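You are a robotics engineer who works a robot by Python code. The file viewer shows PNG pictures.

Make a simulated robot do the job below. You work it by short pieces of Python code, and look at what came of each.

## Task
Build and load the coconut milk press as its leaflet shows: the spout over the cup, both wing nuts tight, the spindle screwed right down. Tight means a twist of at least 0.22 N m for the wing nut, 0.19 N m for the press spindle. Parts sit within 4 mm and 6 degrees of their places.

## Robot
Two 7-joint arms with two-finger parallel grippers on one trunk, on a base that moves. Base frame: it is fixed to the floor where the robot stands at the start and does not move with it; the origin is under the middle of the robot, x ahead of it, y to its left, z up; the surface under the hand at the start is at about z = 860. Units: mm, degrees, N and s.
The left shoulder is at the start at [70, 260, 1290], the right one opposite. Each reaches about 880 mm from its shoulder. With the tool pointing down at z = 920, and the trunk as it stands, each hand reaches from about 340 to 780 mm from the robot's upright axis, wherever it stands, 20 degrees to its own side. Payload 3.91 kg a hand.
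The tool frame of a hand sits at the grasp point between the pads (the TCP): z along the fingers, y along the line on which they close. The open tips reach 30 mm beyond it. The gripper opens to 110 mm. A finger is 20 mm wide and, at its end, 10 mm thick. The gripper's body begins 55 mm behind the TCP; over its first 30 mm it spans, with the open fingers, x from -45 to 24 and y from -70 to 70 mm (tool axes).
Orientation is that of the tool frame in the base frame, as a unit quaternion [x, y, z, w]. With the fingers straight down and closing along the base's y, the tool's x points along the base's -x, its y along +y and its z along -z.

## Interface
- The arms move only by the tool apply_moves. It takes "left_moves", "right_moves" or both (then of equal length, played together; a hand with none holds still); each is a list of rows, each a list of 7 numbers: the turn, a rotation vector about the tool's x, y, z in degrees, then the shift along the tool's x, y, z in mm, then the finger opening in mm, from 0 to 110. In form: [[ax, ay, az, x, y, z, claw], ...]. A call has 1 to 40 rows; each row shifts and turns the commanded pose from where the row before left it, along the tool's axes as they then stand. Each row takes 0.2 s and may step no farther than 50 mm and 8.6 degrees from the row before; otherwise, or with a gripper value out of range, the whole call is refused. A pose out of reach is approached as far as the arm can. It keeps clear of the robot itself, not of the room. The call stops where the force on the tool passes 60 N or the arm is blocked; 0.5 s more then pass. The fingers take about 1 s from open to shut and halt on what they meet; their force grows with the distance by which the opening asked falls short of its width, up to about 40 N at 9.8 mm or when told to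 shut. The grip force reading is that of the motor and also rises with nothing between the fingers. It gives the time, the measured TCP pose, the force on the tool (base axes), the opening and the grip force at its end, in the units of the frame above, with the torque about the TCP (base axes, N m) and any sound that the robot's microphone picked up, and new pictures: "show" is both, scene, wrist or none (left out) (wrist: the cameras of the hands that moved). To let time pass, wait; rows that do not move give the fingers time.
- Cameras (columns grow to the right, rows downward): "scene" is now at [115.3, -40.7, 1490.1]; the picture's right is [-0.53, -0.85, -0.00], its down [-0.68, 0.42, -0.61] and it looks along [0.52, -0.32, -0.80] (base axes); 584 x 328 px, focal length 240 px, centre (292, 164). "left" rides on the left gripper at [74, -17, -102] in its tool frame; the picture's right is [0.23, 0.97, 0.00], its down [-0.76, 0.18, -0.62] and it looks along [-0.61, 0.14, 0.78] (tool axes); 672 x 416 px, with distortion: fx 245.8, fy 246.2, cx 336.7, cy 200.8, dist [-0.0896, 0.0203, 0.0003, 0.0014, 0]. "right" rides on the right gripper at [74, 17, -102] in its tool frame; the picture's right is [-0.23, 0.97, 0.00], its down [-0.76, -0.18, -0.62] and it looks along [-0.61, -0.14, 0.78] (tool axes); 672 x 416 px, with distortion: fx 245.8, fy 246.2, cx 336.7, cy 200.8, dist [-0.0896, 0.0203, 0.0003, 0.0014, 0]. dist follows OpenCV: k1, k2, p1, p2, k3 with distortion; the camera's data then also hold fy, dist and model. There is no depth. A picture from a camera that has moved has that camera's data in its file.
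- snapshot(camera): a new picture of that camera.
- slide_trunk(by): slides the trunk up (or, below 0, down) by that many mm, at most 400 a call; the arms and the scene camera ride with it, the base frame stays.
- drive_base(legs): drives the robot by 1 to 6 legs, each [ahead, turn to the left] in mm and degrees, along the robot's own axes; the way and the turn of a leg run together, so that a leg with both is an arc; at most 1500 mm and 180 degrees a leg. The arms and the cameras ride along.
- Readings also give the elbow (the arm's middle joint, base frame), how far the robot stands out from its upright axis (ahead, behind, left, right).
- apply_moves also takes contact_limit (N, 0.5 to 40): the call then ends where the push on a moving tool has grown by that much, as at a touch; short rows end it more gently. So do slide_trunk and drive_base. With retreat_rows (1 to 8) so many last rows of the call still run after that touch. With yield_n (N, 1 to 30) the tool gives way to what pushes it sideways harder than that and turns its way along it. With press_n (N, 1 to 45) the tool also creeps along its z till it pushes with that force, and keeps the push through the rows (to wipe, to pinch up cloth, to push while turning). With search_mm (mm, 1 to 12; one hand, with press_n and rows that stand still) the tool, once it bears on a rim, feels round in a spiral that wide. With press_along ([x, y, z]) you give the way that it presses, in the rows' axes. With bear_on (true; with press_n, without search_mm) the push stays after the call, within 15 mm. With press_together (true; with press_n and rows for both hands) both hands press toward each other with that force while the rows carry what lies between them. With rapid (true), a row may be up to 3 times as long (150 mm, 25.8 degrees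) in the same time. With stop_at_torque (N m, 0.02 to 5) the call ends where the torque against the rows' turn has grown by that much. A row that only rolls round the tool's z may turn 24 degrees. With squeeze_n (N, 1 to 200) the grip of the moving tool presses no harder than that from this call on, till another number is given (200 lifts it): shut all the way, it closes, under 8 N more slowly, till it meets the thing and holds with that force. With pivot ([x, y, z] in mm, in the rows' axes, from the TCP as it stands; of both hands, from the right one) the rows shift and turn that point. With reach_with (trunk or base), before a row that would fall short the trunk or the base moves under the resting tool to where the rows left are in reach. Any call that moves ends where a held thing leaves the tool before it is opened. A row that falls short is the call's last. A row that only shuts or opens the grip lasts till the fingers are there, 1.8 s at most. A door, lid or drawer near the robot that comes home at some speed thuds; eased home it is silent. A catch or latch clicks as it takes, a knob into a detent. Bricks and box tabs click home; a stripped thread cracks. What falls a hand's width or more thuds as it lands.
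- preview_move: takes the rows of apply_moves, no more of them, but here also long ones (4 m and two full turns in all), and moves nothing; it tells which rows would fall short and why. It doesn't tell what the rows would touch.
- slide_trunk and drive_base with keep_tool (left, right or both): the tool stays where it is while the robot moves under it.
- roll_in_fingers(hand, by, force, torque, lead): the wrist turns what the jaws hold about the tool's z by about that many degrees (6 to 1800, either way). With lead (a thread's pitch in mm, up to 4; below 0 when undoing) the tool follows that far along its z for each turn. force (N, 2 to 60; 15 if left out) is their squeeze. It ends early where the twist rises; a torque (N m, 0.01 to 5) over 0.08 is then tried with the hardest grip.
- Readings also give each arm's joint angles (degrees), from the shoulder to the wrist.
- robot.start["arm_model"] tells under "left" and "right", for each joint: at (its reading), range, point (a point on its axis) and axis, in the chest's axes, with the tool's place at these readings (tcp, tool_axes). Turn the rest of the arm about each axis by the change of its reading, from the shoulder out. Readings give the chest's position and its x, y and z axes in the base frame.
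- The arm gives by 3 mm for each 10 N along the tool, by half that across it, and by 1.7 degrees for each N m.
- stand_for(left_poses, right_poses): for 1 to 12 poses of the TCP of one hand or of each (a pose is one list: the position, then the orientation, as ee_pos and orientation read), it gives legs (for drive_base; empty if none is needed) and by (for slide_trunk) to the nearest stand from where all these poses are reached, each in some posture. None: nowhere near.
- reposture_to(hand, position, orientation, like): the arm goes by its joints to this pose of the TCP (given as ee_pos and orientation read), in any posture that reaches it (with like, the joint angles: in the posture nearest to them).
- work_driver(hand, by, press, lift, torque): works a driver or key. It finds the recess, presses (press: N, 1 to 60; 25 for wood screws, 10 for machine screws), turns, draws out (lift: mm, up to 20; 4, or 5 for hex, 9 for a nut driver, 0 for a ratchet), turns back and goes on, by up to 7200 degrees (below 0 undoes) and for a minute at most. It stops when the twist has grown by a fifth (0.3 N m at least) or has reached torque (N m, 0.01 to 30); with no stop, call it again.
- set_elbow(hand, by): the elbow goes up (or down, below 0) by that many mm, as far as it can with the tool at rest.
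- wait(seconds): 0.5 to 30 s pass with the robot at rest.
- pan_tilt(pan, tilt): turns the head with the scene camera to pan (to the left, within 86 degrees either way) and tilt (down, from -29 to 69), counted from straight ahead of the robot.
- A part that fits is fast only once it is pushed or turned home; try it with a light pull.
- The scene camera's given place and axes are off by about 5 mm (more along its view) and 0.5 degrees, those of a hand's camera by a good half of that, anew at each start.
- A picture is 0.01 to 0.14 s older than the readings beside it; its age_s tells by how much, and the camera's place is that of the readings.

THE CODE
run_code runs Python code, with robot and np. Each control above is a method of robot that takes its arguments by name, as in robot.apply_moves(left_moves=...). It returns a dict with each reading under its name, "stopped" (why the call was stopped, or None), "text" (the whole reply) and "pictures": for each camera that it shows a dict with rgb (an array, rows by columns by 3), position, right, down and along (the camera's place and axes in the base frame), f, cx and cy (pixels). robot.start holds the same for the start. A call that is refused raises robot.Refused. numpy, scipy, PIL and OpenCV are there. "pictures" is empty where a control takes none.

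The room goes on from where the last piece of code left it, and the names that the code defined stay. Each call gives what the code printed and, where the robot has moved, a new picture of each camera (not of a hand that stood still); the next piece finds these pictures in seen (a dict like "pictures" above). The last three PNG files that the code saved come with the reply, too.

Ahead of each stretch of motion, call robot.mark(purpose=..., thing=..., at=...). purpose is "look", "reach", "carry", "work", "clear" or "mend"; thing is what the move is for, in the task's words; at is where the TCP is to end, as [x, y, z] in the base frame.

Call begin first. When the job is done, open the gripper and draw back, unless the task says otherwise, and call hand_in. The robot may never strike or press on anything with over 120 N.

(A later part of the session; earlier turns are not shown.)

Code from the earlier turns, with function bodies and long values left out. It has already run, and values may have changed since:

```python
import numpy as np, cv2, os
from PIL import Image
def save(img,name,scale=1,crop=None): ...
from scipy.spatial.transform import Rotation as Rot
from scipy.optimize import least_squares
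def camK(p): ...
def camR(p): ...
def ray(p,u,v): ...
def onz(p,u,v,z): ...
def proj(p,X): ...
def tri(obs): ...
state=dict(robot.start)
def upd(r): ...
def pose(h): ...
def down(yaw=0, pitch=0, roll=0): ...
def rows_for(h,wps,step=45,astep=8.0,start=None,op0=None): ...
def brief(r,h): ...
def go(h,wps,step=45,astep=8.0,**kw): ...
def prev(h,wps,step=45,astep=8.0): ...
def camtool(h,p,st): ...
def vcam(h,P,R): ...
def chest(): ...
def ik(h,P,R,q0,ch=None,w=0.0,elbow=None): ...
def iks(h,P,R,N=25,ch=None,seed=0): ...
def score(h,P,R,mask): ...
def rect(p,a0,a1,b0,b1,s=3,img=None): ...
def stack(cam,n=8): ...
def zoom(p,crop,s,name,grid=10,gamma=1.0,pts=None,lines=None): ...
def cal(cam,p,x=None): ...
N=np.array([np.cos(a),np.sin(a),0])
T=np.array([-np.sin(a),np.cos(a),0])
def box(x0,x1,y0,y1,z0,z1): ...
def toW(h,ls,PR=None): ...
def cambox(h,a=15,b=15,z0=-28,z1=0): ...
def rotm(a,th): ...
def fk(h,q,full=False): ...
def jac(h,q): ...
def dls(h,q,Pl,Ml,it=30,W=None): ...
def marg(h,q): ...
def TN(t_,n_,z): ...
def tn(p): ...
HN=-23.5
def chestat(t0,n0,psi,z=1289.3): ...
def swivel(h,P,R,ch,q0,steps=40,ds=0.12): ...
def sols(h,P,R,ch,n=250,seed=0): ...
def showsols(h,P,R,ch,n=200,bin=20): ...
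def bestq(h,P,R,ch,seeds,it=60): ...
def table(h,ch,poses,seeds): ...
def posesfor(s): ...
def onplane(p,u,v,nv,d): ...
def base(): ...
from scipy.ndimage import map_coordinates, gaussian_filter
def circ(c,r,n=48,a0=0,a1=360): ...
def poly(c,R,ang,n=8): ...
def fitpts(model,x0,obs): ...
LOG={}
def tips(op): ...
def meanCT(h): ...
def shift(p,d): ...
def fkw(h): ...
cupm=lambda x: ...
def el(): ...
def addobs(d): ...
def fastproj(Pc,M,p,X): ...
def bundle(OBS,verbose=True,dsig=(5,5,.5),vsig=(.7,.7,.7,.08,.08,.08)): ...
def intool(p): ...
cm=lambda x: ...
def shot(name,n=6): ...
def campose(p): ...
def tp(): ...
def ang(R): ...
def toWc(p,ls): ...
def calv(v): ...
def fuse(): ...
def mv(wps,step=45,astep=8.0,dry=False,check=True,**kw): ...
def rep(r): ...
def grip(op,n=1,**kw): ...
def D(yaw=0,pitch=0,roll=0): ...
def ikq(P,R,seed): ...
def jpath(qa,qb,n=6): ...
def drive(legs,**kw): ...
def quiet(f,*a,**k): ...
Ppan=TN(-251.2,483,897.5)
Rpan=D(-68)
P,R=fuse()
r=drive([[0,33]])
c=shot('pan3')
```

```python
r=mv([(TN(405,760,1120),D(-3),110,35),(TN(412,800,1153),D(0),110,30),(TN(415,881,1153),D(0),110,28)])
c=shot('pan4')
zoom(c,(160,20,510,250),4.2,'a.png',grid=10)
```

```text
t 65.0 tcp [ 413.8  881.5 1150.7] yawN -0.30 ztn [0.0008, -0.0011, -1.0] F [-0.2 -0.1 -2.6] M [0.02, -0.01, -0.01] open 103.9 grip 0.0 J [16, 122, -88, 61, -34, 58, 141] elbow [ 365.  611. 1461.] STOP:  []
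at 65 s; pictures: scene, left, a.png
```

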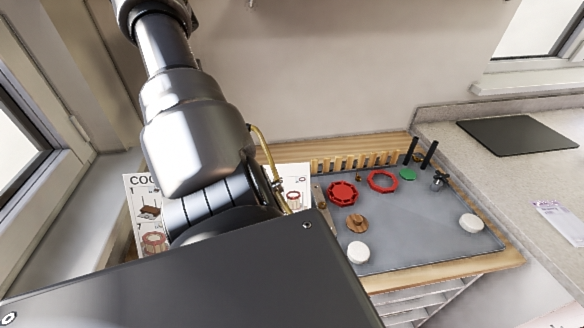

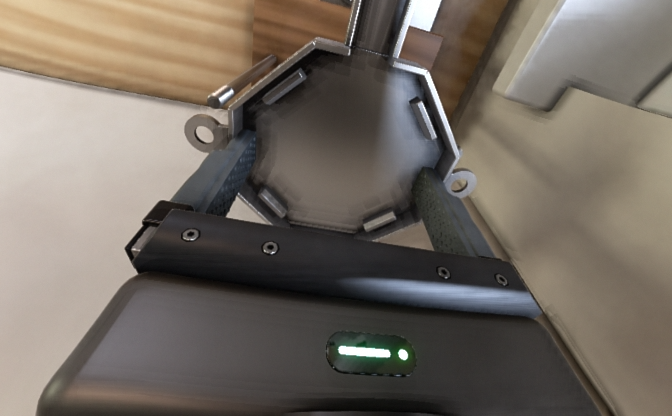

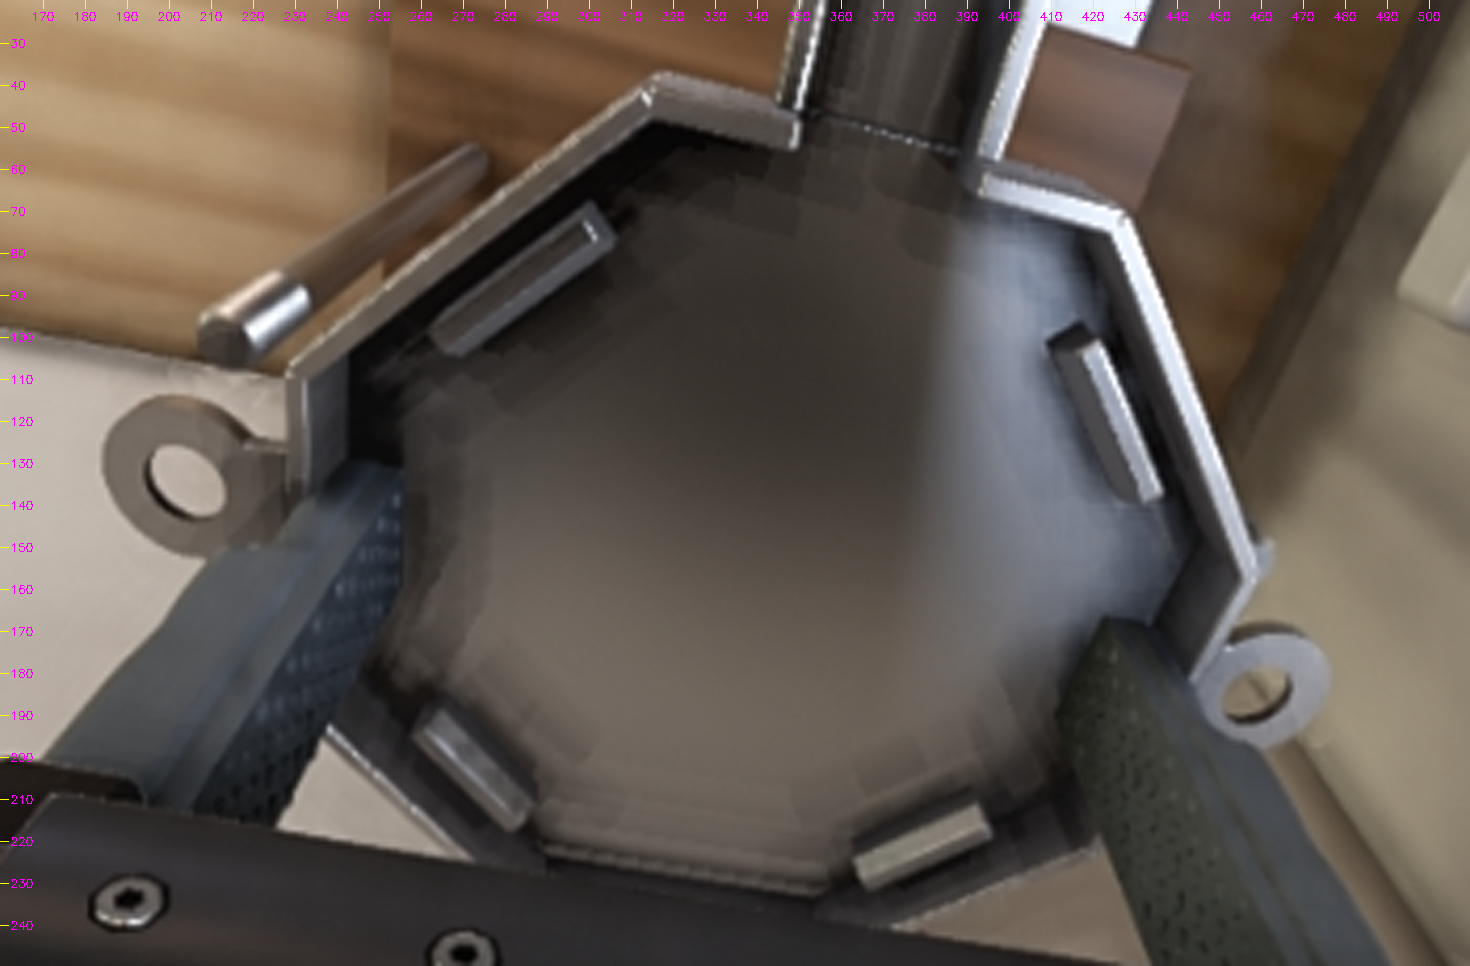

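```python
a=zoom(c,(178,75,248,160),10,None,grid=5); b=zoom(c,(425,125,495,210),10,None,grid=5,gamma=1.2)
Image.fromarray(np.hstack([a,b])).save('a.png')
```

```text
at 65 s; pictures: a.png
```

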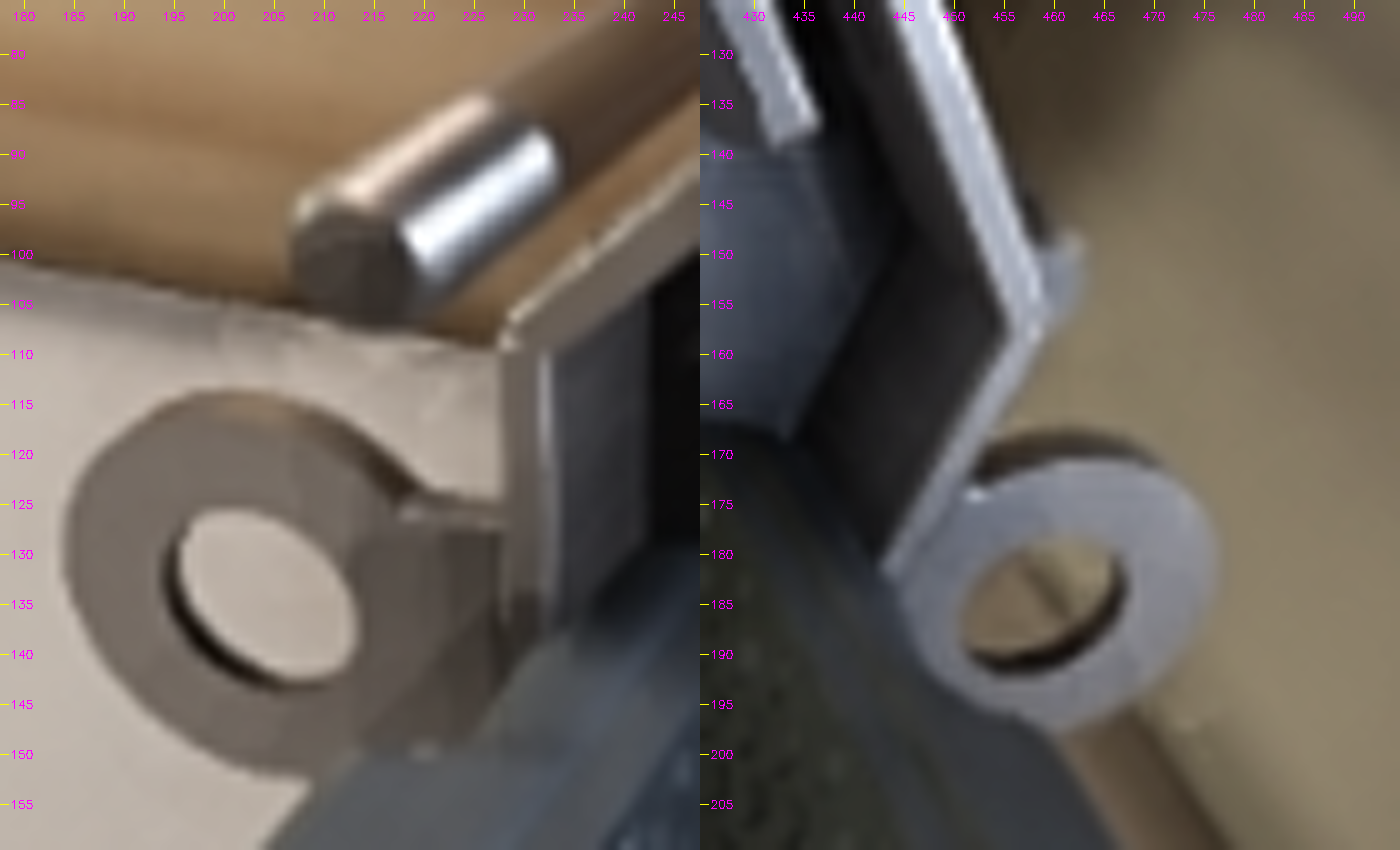

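```python
def local(p):
    # camera of picture p placed by the fused hand pose; returns camera, P, R
    a,Ra=campose(p); P=(a+p['P'])/2; R=Rot.from_quat([Ra.as_quat(),p['R'].as_quat()]).mean()
    v=vcam('left',P,R); v['rgb']=p['rgb']; return cal('left',v),P,R
c,P,R=local(LOG['pan4'])
def pair(x,r,d=170):
    a=np.radians(x[3]); u=T*np.cos(a)-N*np.sin(a); C=TN(*x[:3]); return [circ(C-u*d/2,r,90),circ(C+u*d/2,r,90)]
hA=[(193.5,133),(196.5,126.5),(201,125.3),(209,128.7),(213.3,138),(207,143.8),(198,141)]; hB=[(450.3,188),(454,181.3),(462,178.3),(467.2,183),(464,189.5),(456,192)]
xl=fitpts(lambda x:pair(x,x[4]),[414,881,1119,0,6],[(c,0,hA),(c,1,hB)])
rA=[(206.7,99),(211,95.3),(217.5,98.5),(219.5,104),(215,107.3),(209,104.5)]; rB=[(463,151.5),(461.5,155),(462.3,149)]
xr=fitpts(lambda x:pair(x,x[4]),[415,869,1099,0,5],[(c,0,rA),(c,1,rB)])
print('hand',tn(P),ang(R)); print('rod base',tn(onz(c,272,57.5,921.5)),'tfl',tn(onz(c,443,35.5,921.5)),'wood edge',tn(onz(c,253,5,921.5)),tn(onz(c,251,65,921.5)),'front',tn(onz(c,409,26,921.5)),'wall',tn(onz(c,100,84,858)))
```

```text
fit [413.68, 881.47, 1118.77, -0.15, 5.96] rms 0.19
fit [412.69, 866.65, 1099.18, 0.19, 3.93] rms 0.21
hand [ 413.3  881.1 1151.1] yawN -0.30 ztn [0.0007, 0.0002, -1.0]
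rod base [327.2 865.4 921.5] tfl [520.8 796.9 921.5] wood edge [301.7 815.8 921.5] [302.  879.  921.5] front [478.1 797.8 921.5] wall [ 40.3 964.1 858. ]
at 65 s; pictures: none, as the robot has not moved
```

```python
def rel(dt=0,dn=0,dz=0,dyaw=0):
    P,R=fuse(); return P+TN(dt,dn,dz), Rot.from_euler('z',dyaw,degrees=True)*R
P1,R1_=rel(-1.0,-14.8,-6,0.35)
robot.mark(purpose='carry',thing='pan',at=TN(412.5,866.5,958).tolist())
r=mv([(P1,R1_,110,6),(P1+[0,0,-24],R1_,110,5)],contact_limit=2.5)
c=shot('pan5')
a=zoom(c,(160,85,250,170),8,None,grid=5); b=zoom(c,(425,135,515,220),8,None,grid=5,gamma=1.0)
Image.fromarray(np.hstack([a,b])).save('a.png')
```

```text
t 69.4 tcp [ 412.6  866.  1123. ] yawN 0.10 ztn [0.0018, 0.001, -1.0] F [ 0.4 -0.2 -1.4] M [0.01, -0.02, 0.0] open 103.9 grip 0.1 J [19, 123, -90, 67, -32, 51, 144] elbow [ 378.  606. 1460.] STOP:  []
at 70 s; pictures: scene, left, a.png
```

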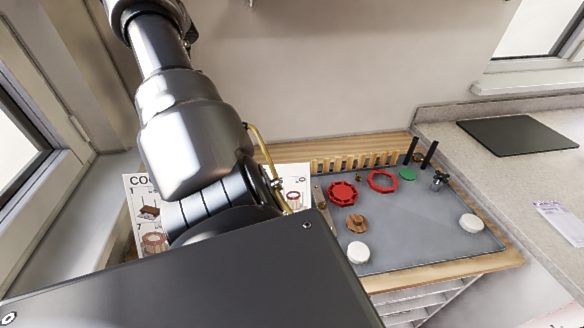

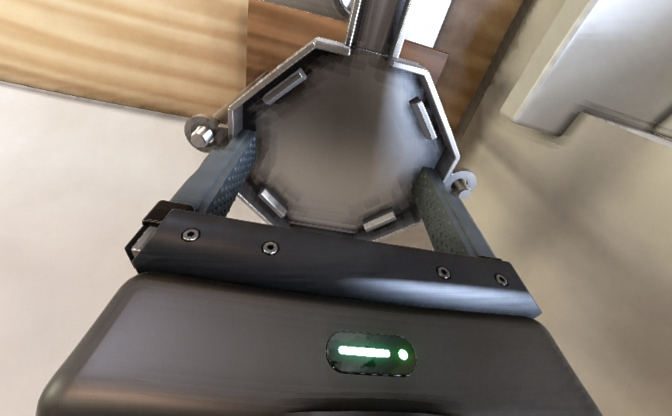

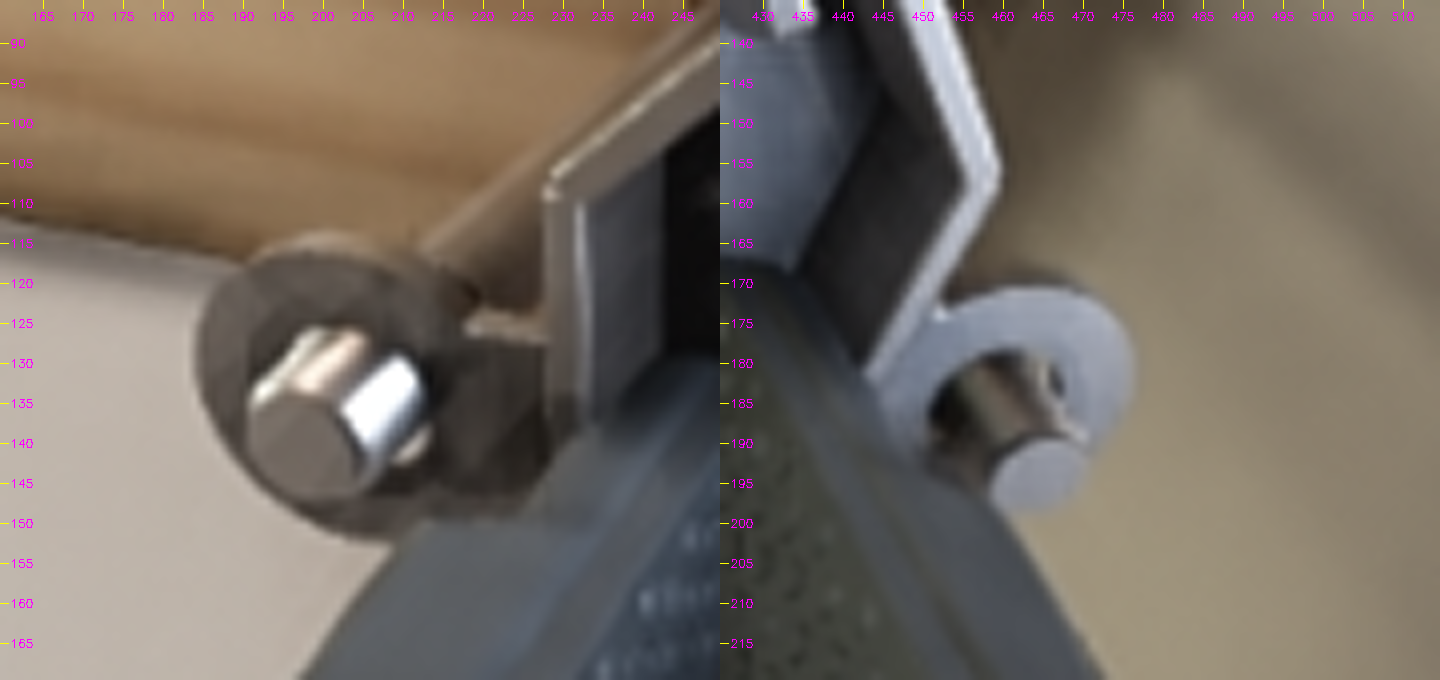

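```python
P1,R1_=rel(0,0.3,0,0)
r=mv([(P1+[0,0,-150],R1_,110,10),(P1+[0,0,-172],R1_,110,4)],contact_limit=7)
c=shot('pan6')
zoom(c,(130,0,560,260),3,'a.png',grid=20)
```

```text
t 79.4 tcp [414.4 867.  960.3] yawN 0.08 ztn [-0.0014, 0.0001, -1.0] F [ 0.2 -1.   1.9] M [0.02, -0.12, -0.12] open 103.9 grip 0.0 J [38, 108, -110, 62, -25, 40, 147] elbow [ 383.  638. 1354.] STOP: stopped in row 22 (left hand): the force on the tool changed by as much as was asked; the commanded pose now l []
at 80 s; pictures: scene, left, a.png
```

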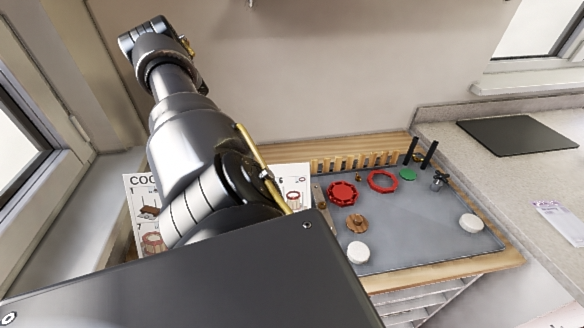

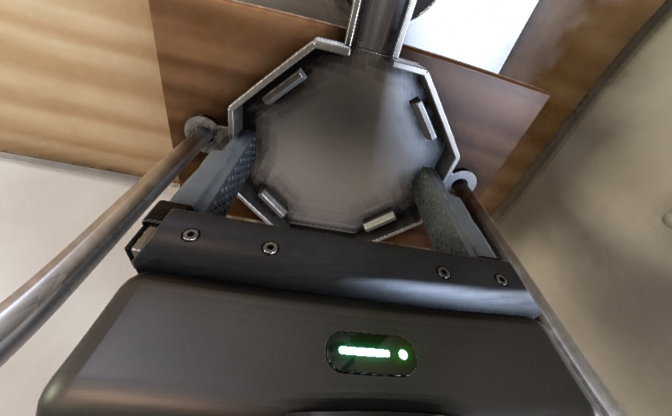

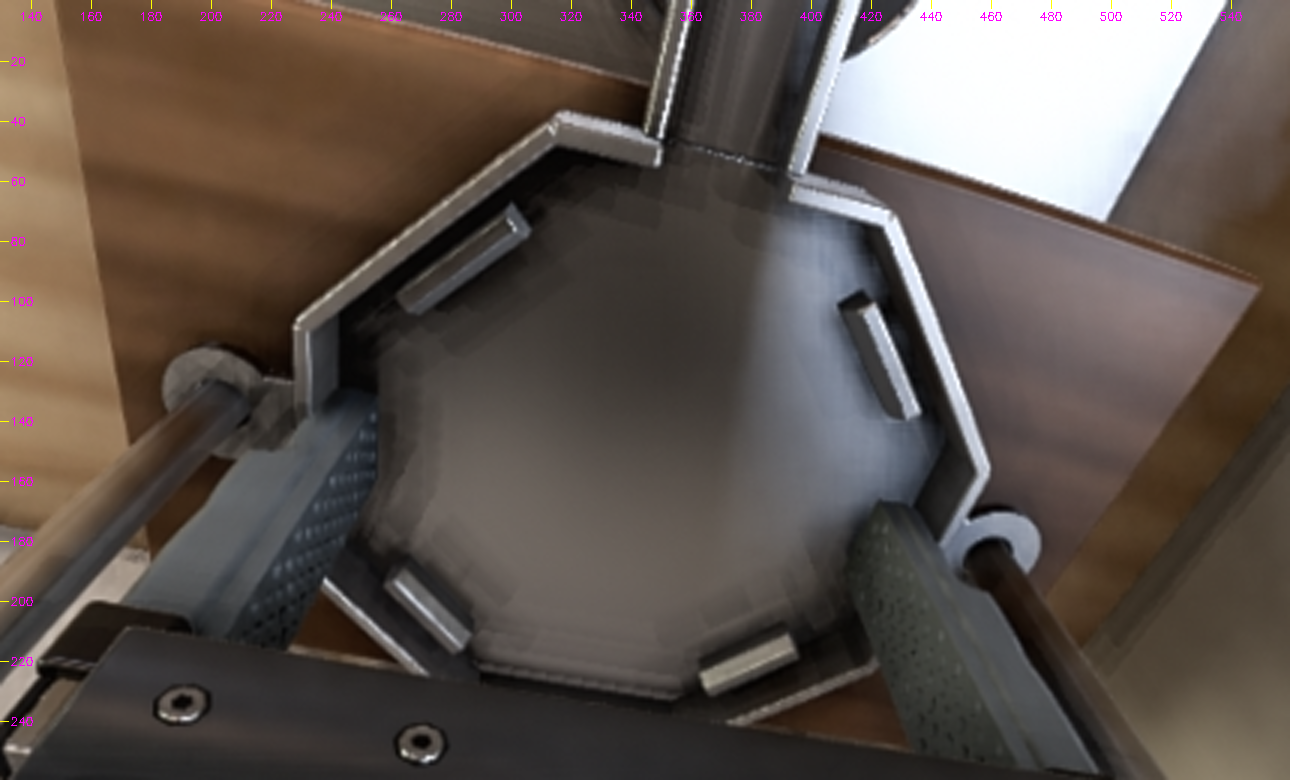

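```python
robot.mark(purpose='clear',thing='pan',at=TN(413,860,1000).tolist())
grip(92)
P,R=fuse()
robot.mark(purpose='reach',thing='basket floor',at=TN(-75,645,890).tolist())
OUT=lambda op,y=0,z=1010:[(TN(405,775,z),D(y*.1),op),(TN(300,725,z),D(y*.3),op),(TN(120,700,z),D(y*.7),op)]
r=mv([(P+[0,0,35],R,92,20),(TN(413,835,1010),R,92)]+OUT(110,-45)+[(TN(-75,645,945),D(-45),110)])
c=shot('fl0')
zoom(c,(200,10,490,230),5,'a.png',grid=10)
```

```text
t 80.2 tcp [413.9 866.9 959.9] yawN 0.07 ztn [-0.0021, 0.0011, -1.0] F [-1.7 -0.9  1.1] M [0.0, 0.0, 0.02] open 93.7 grip 0.0 J [38, 108, -110, 62, -25, 40, 147] elbow [ 383.  638. 1354.] STOP:  []
t 85.6 tcp [-74.2 647.7 946.8] yawN -44.64 ztn [0.0035, 0.0013, -1.0] F [ 1.2  0.2 -0.7] M [-0.02, 0.02, 0.02] open 110.1 grip 0.1 J [82, 68, -96, 86, -78, -2, 143] elbow [ 152.  651. 1264.] STOP:  []
at 86 s; pictures: scene, left, a.png
```

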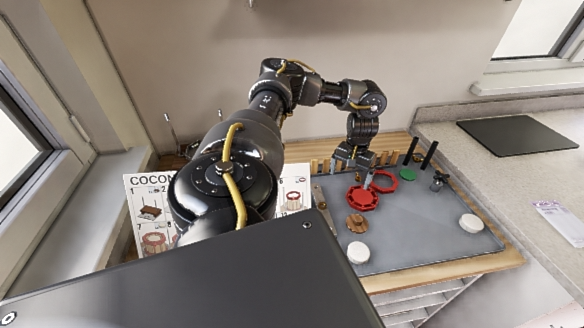

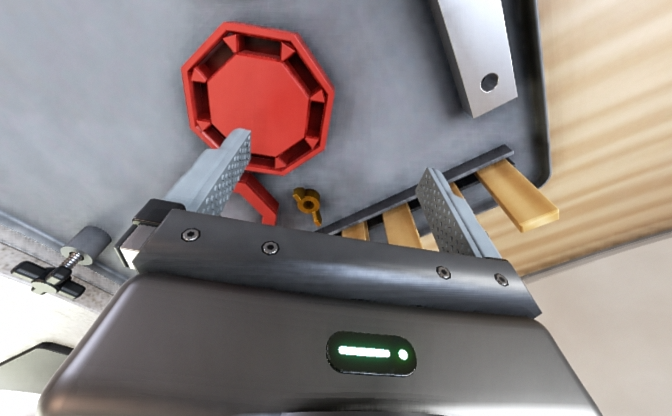

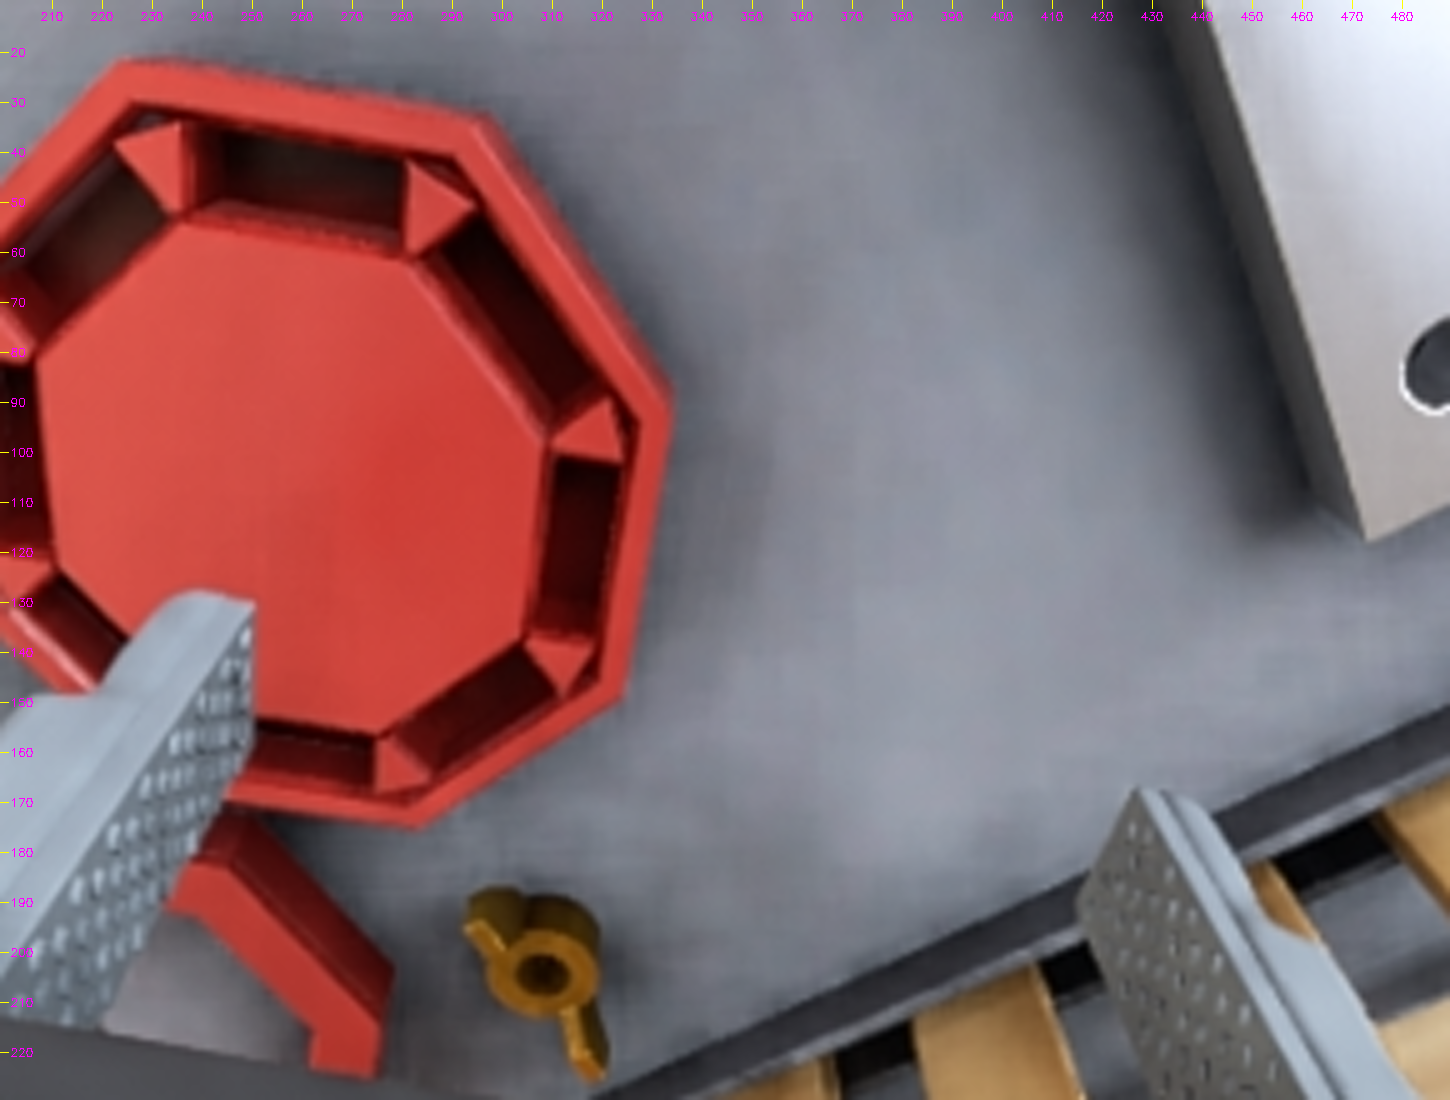

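```python
def prep(p,sig=0.6):
    im=np.sqrt(p['rgb'].astype(float)/255)*255
    return np.stack([gaussian_filter(im[...,k],sig) for k in range(3)],-1)
def gripmask(op):
    m=np.ones((416,672),np.uint8); ct=cal('left',vcam('left',np.zeros(3),Rot.identity()))
    cv2.fillPoly(m,[np.array([(30,416),(128,275),(130,258),(170,205),(522,258),(548,295),(610,416)],np.int32)],0)
    for s in(-1,1):
        for b in((0,11.5,0,31),(0,16,-60,1.5),(0,19,-60,-42)):
            pts=np.array([[x,s*(op/2+y),z] for x in(-11.3,11.3) for y in(b[0]-.8,b[1]) for z in b[2:]])
            cv2.fillConvexPoly(m,cv2.convexHull(np.round(proj(ct,pts)).astype(np.int32)),0)
    return m
def occlude(m,p,pts):
    cv2.fillConvexPoly(m,cv2.convexHull(np.round(proj(p,pts)).astype(np.int32)),0); return m
def edgefit(model,x0,views,sig=None,widths=(5,3,2,1.5),minc=4,prior=None,quiet_=False,ch=None):
    # views: list of (camera, mask or None, curve indices or None); a curve is an array of 3D points, each one a sample
    x=np.array(x0,float); xp=x.copy() if prior is None else np.array(prior,float); sig=np.full(len(x),1e3) if sig is None else np.array(sig,float)
    ims=[prep(v[0]) for v in views]
    if ch is not None: ims=[(im@np.array(ch,float))[...,None] for im in ims]
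    for w in widths:
        cs=model(x); M=[]
        for (p,mask,idx),im in zip(views,ims):
            ids=list(range(len(cs))) if idx is None else idx
            uvs=[proj(p,cs[i]) for i in ids]; uv=np.vstack(uvs); tg=np.vstack([np.gradient(u,axis=0) for u in uvs]); tg/=np.linalg.norm(tg,axis=1)[:,None]+1e-9; nr=np.stack([-tg[:,1],tg[:,0]],1)
            s=np.arange(-w-.5,w+.51,.25); q=uv[:,None]+s[None,:,None]*nr[:,None]
            val=np.stack([map_coordinates(im[...,k],[q[...,1],q[...,0]],order=3,mode='nearest',prefilter=False) for k in range(im.shape[2])],-1)
            g=np.linalg.norm(val[:,4:]-val[:,:-4],axis=2); sc=s[2:-2]
            k=np.argmax(g*np.exp(-(sc/(1.5*w))**2),1); k=np.clip(k,1,len(sc)-2); a=np.arange(len(k)); g0,g1,g2=g[a,k-1],g[a,k],g[a,k+1]
            off=sc[k]+.25*np.clip((g0-g2)/(2*(g0-2*g1+g2)-1e-9),-1,1)
            ok=(g1>minc)&(g1>=g0*.98)&(g1>=g2*.98)&(uv[:,0]>2)&(uv[:,0]<im.shape[1]-3)&(uv[:,1]>2)&(uv[:,1]<im.shape[0]-3)
            if mask is not None:
                me=cv2.erode(mask,np.ones((5,5),np.uint8)); ui=np.clip(np.round(uv).astype(int),0,[im.shape[1]-1,im.shape[0]-1]); ok&=me[ui[:,1],ui[:,0]]>0
            M.append((p,ids,ok,uv+off[:,None]*nr,nr))
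        def f(x):
            cs=model(x); return np.concatenate([(((proj(p,np.vstack([cs[i] for i in ids]))-e)*nr).sum(1))[ok]/0.5 for p,ids,ok,e,nr in M]+[(x-xp)/sig])
        s=least_squares(f,x,loss='cauchy',f_scale=1.0+w/4); x=s.x
    rs=s.fun[:-len(x)]*.5
    try: sd=np.sqrt(np.diag(np.linalg.inv(s.jac.T@s.jac)))
    except Exception: sd=x*0
    if not quiet_: print('edgefit',np.round(x,2).tolist(),'sd',np.round(sd,2).tolist(),'n',len(rs),'med %.2f in %.2f'%(np.median(np.abs(rs)),(np.abs(rs)<.7).mean()))
    return x
def seg(a,b,n=10,tr=.08): return np.array(a)+np.linspace(tr,1-tr,n)[:,None]*(np.array(b)-np.array(a))
def rad(a): a=np.radians(a); return N*np.cos(a)+T*np.sin(a), T*np.cos(a)-N*np.sin(a)
def octa(C,Rr,a,n=10,ks=range(8),half=None):
    h=Rr*np.tan(np.pi/8) if half is None else half
    return [seg(C+rad(a+45*k)[0]*Rr-rad(a+45*k)[1]*h,C+rad(a+45*k)[0]*Rr+rad(a+45*k)[1]*h,n) for k in ks]
def floorm(x,g=None):
    Ro,Rw,Ri,Lh=x[4:8] if g is None else g; C=TN(*x[:3])
    out=octa(C,Ro,x[3],12)+octa(C,Rw,x[3],8,half=Lh)+octa(C,Ri,x[3],8,half=Lh)
    for k in range(8):
        e,f=rad(x[3]+45*k)
        for s in(-1,1): out.append(seg(C+e*(Ri+1)+f*s*Lh,C+e*(Rw-2)+f*s*Lh,4))
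    return out
c,P,R=local(LOG['fl0'])
vv=[onz(c,u,v,881) for u,v in[(224,21.5),(297,34),(334,91),(324,149.5),(283,175),(182,69)]]; print([tn(v) for v in vv])
xf=fitpts(lambda x:[poly(TN(x[0],x[1],881),x[3],HN+x[2])],[-80,590,0,52],[(c,0,[(240,24),(280,31.5),(310,54),(325,77),(331,110),(326,138),(310,158),(295,168),(260,173),(200,48),(186,100)])])
xf=edgefit(floorm,[xf[0],xf[1],881,xf[2],xf[3],xf[3]-4,35,13.5],[(c,gripmask(110),None)],sig=[99,99,.01,99,99,99,99,99],widths=(3,2,1.5))
L1c,Rc_=calv('L1'),calv('R1')
xf2=edgefit(floorm,xf,[(c,gripmask(110),None),(L1c,None,None),(cal('left',LOG['pan0']),None,None)],widths=(3,2,1.5))
zoom(c,(170,10,350,190),7,'a.png',grid=10,lines=floorm(xf2))
```

```text
[array([-92.3, 548.3, 881. ]), array([-60.2, 577.2, 881. ]), array([-59.1, 617.1, 881. ]), array([-88.5, 649.5, 881. ]), array([-129.8,  650.7,  881. ]), array([-134.6,  551.1,  881. ])]
fit [-109.43, 599.46, 21.52, 49.58] rms 1.18
edgefit [-109.67, 599.72, 881.0, 21.5, 49.63, 45.84, 35.32, 13.29] sd [0.09, 0.08, 0.01, 0.16, 0.09, 0.11, 0.13, 0.12] n 72 med 0.30 in 0.89
edgefit [-109.94, 599.86, 880.84, 21.6, 49.79, 46.14, 35.53, 13.45] sd [0.1, 0.08, 0.19, 0.13, 0.11, 0.11, 0.12, 0.09] n 141 med 0.30 in 0.90
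at 86 s; pictures: a.png
```

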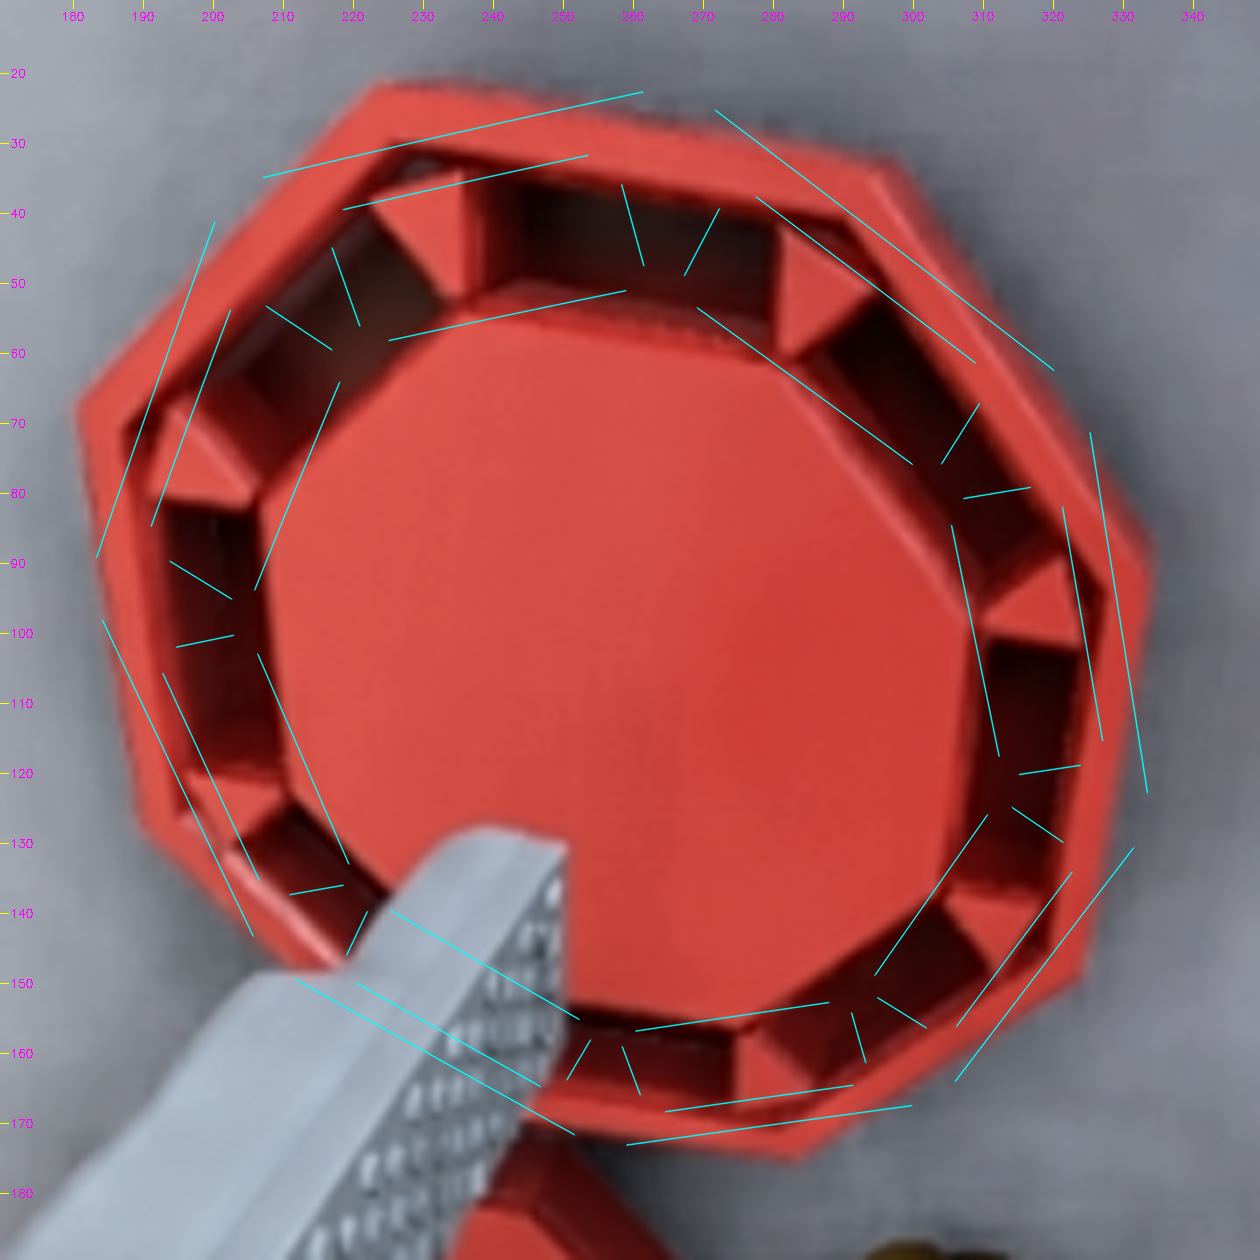

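```python
def floorm(x,g=None):
    Ro,Rw,Ri,Lh,dz=x[4:9] if g is None else g; C=TN(*x[:3])
    out=octa(C,Ro,x[3],12)+octa(C,Rw,x[3],8,half=13)+octa(C,Ri,x[3],8,half=12)
    for k in range(8):
        e,f=rad(x[3]+45*k)
        for s in(-1,1): out.append(seg(C+e*36.5+f*s*Lh-[0,0,dz],C+e*43+f*s*Lh-[0,0,dz],4))
    return out
xf=edgefit(floorm,[-109.6,599.7,881,2.5,50,45.8,34.5,13.5,1],[(c,gripmask(110),None)],sig=[99,99,.01,99,99,99,99,99,9],widths=(4,3,2,1.5))
xf2=edgefit(floorm,xf,[(c,gripmask(110),None),(L1c,None,None),(cal('left',LOG['pan0']),None,None)],widths=(3,2,1.5))
a=zoom(c,(170,10,350,190),6,None,grid=10,lines=floorm(xf)); b=zoom(LOG['pan0'],(575,0,672,120),9,None,grid=10)
Image.fromarray(np.hstack([a,b])).save('a.png')
```

```text
edgefit [-110.65, 599.38, 881.0, 2.39, 50.59, 44.68, 34.81, 12.97, 0.29] sd [0.06, 0.05, 0.01, 0.09, 0.06, 0.07, 0.07, 0.07, 0.24] n 184 med 0.25 in 0.95
edgefit [-110.63, 599.39, 881.07, 2.43, 50.59, 44.65, 34.77, 12.95, 0.36] sd [0.09, 0.05, 0.19, 0.09, 0.08, 0.08, 0.09, 0.07, 0.22] n 241 med 0.26 in 0.93
at 86 s; pictures: a.png
```

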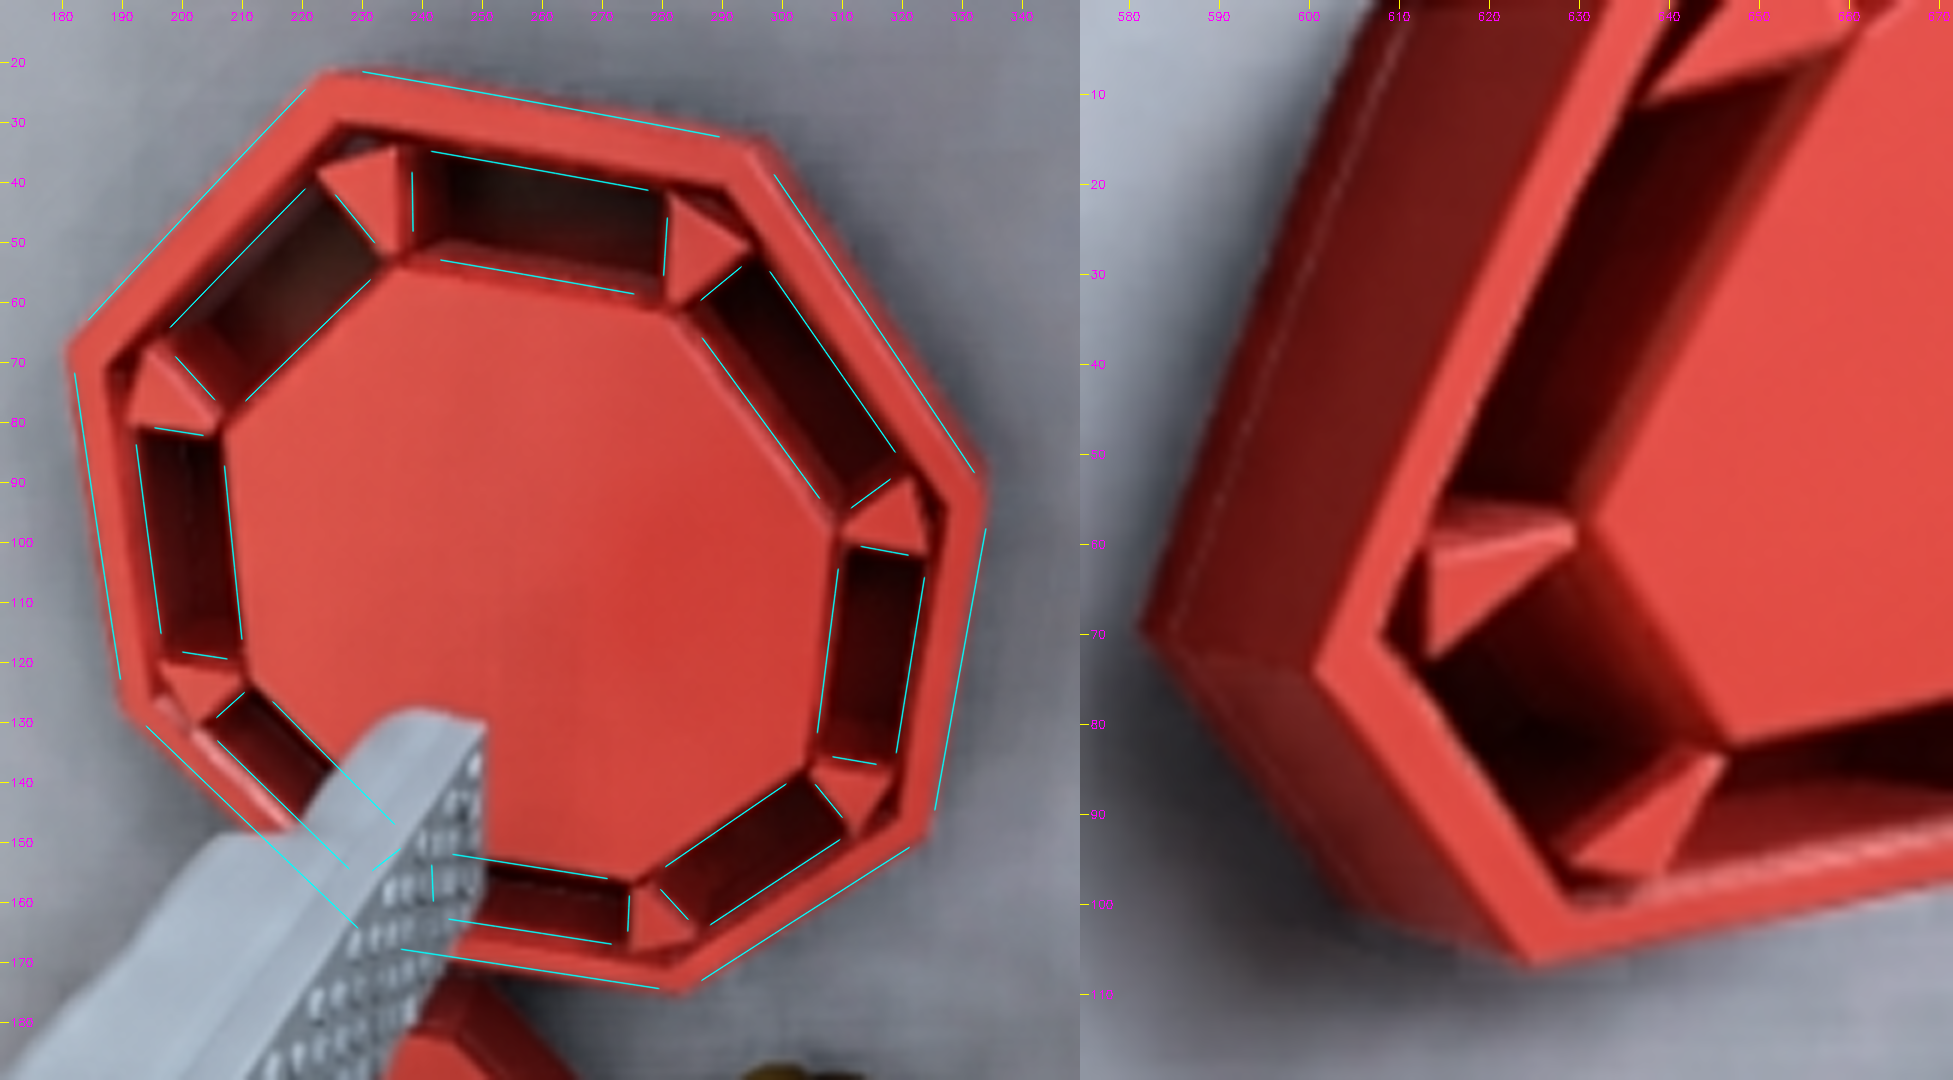

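```python
FG=np.array([50.5,44.7,34.8,12.95,0.3])
Pf=TN(-110.6,599.4,900); Rf=D(-42.6)
r=mv([(Pf+[0,0,24],Rf,110,30),(Pf,Rf,110,12)])
grip(0,squeeze_n=20)
c=shot('fl1'); c,P,R=local(LOG['fl1'])
x=edgefit(lambda x:floorm(x,FG),[-110.6,599.4,881,2.4],[(c,gripmask(state['left_opening']),None)],widths=(5,3,2,1.5))
print('in hand',R.inv().apply(TN(*x[:3])-P))
zoom(c,(220,50,460,250),5,'a.png',grid=10,lines=floorm(x,FG))
```

```text
t 87.1 tcp [-112.2  597.3  898.2] yawN -42.67 ztn [-0.0044, -0.0009, -1.0] F [ 0.4 -0.3 -0.2] M [-0.03, -0.03, 0.01] open 110.1 grip 0.1 J [78, 60, -97, 84, -71, -4, 151] elbow [ 109.  630. 1241.] STOP:  []
t 88.0 tcp [-112.3  597.5  898.1] yawN -42.67 ztn [-0.0043, -0.0008, -1.0] F [0.8 0.2 0.8] M [0.0, -0.02, 0.01] open 101.7 grip 19.0 J [78, 60, -97, 84, -71, -4, 151] elbow [ 109.  630. 1241.] STOP:  []
edgefit [-111.72, 596.86, 880.16, 2.23] sd [0.05, 0.06, 0.11, 0.09] n 129 med 0.17 in 0.92
in hand [ 0.9  0.1 17.9]
at 88 s; pictures: scene, left, a.png
```

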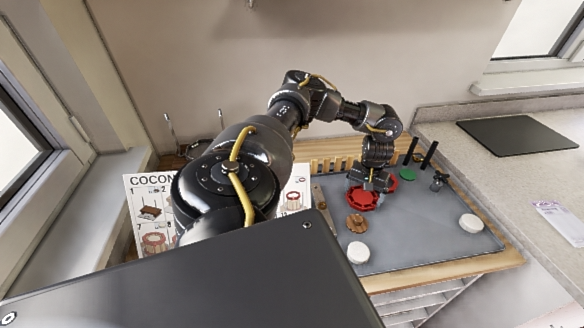

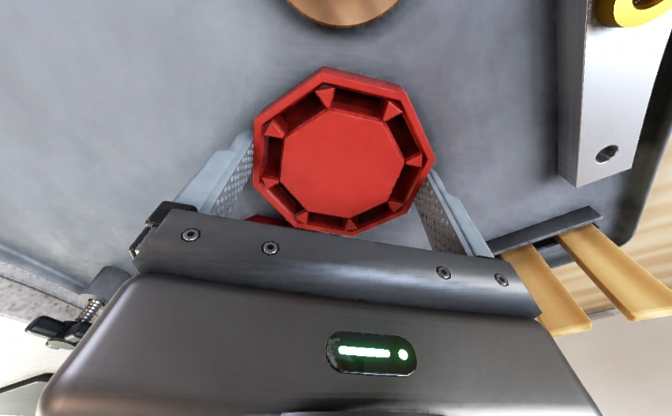

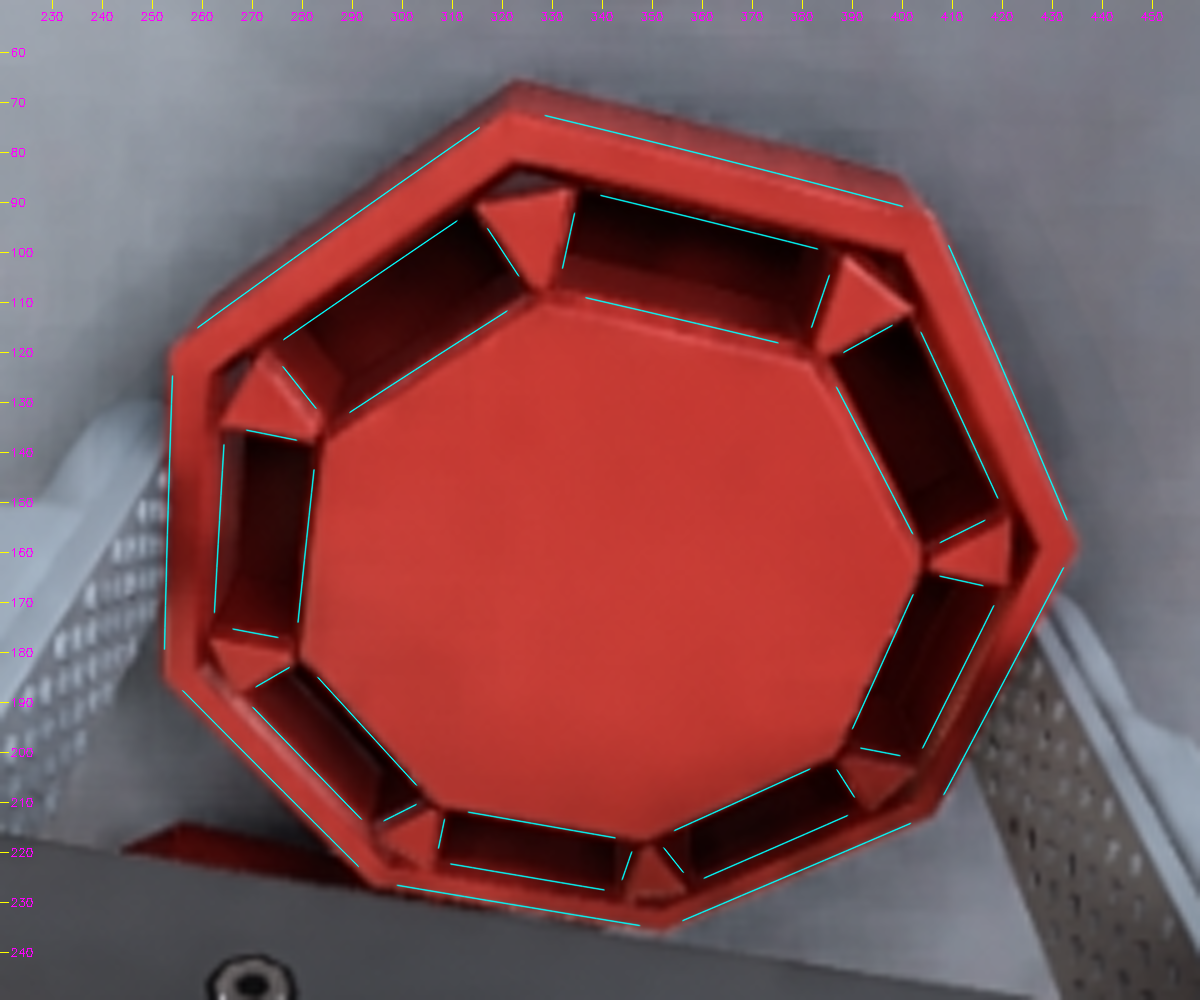

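```python
CMD=list(fuse()); ELOG=[]
def integ(rows,P,R):
    out=[]
    for w in rows:
        P=P+R.apply(w[3:6]); R=R*Rot.from_rotvec(w[:3],degrees=True); out.append((P,R))
    return out
def send(rows,**kw):
    global CMD
    P0_,R0_=CMD; path=integ(rows,*CMD)
    r=upd(robot.apply_moves(left_moves=rows,**kw)); F=fuse()
    if r['stopped'] or any(k in kw for k in('press_n','yield_n')):
        if r['stopped'] and "row's line" in r['stopped'] and len(path)>1:
            pts=np.array([P0_]+[p for p,_ in path]); a=pts[:-1]; d=np.diff(pts,axis=0); s=np.clip(((F[0]-a)*d).sum(1)/((d*d).sum(1)+1e-9),0,1); q=a+s[:,None]*d; k=np.argmin(np.linalg.norm(q-F[0],axis=1)); CMD=[q[k],path[k][1]]
        else: CMD=list(F)
    else: CMD=list(path[-1])
    rep(r); e=tn(F[0]-CMD[0]); er=tn((F[1]*CMD[1].inv()).as_rotvec(degrees=True)); ELOG.append((tn(F[0]),e,er)); print('   meas-cmd',e,np.round(er,2).tolist())
    return r
def mv(wps,step=45,astep=8.0,dry=False,frm='cmd',**kw):
    rows=rows_for('left',wps,step,astep,start=CMD if frm=='cmd' else fuse())
    r=robot.preview_move(left_moves=rows)
    if dry or 'every row' not in r['text']: print(len(rows),r['text']); return None
    return send(rows,**kw)
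def grip(op,n=1,**kw): return send([[0,0,0,0,0,0,op]]*n,**kw)
def drive(legs,**kw):
    global CMD
    F=fuse(); dp=F[1].inv().apply(CMD[0]-F[0]); dr=F[1].inv()*CMD[1]
    r=upd(robot.drive_base(legs=legs,**kw)); rep(r); print('   base',base()); F=fuse(); CMD=[F[0]+F[1].apply(dp),F[1]*dr] if not r['stopped'] else list(F); return r
def rel(dt=0,dn=0,dz=0,dyaw=0): return CMD[0]+TN(dt,dn,dz), Rot.from_euler('z',dyaw,degrees=True)*CMD[1]
robot.mark(purpose='carry',thing='basket floor',at=TN(413.5,867,964).tolist())
P,R=CMD
r=mv([(P+[0,0,45],R,0,25),(TN(-20,660,1000),D(-38),0),(TN(120,700,1015),D(-28),0),(TN(300,725,1015),D(-12),0),(TN(405,770,1015),D(-1),0),(TN(413.5,815,1012),D(0),0),(TN(413.5,868,1000),D(0),0,30)])
c=shot('fl2')
zoom(c,(180,20,500,250),4.5,'a.png',grid=10)
```

```text
21 left hand would fall short: row 8, 9, 10, 11, 12, 13, 14, 15, 16, 17 (row 8: joint 3, 5 at its end (1 is at the shoulder); short by 33.0 mm and 2.0 degrees; another posture of the arm reaches the last pose; with reach_with the robot looks for a place from which the rows are in reach)
at 88 s; pictures: scene, a.png
```

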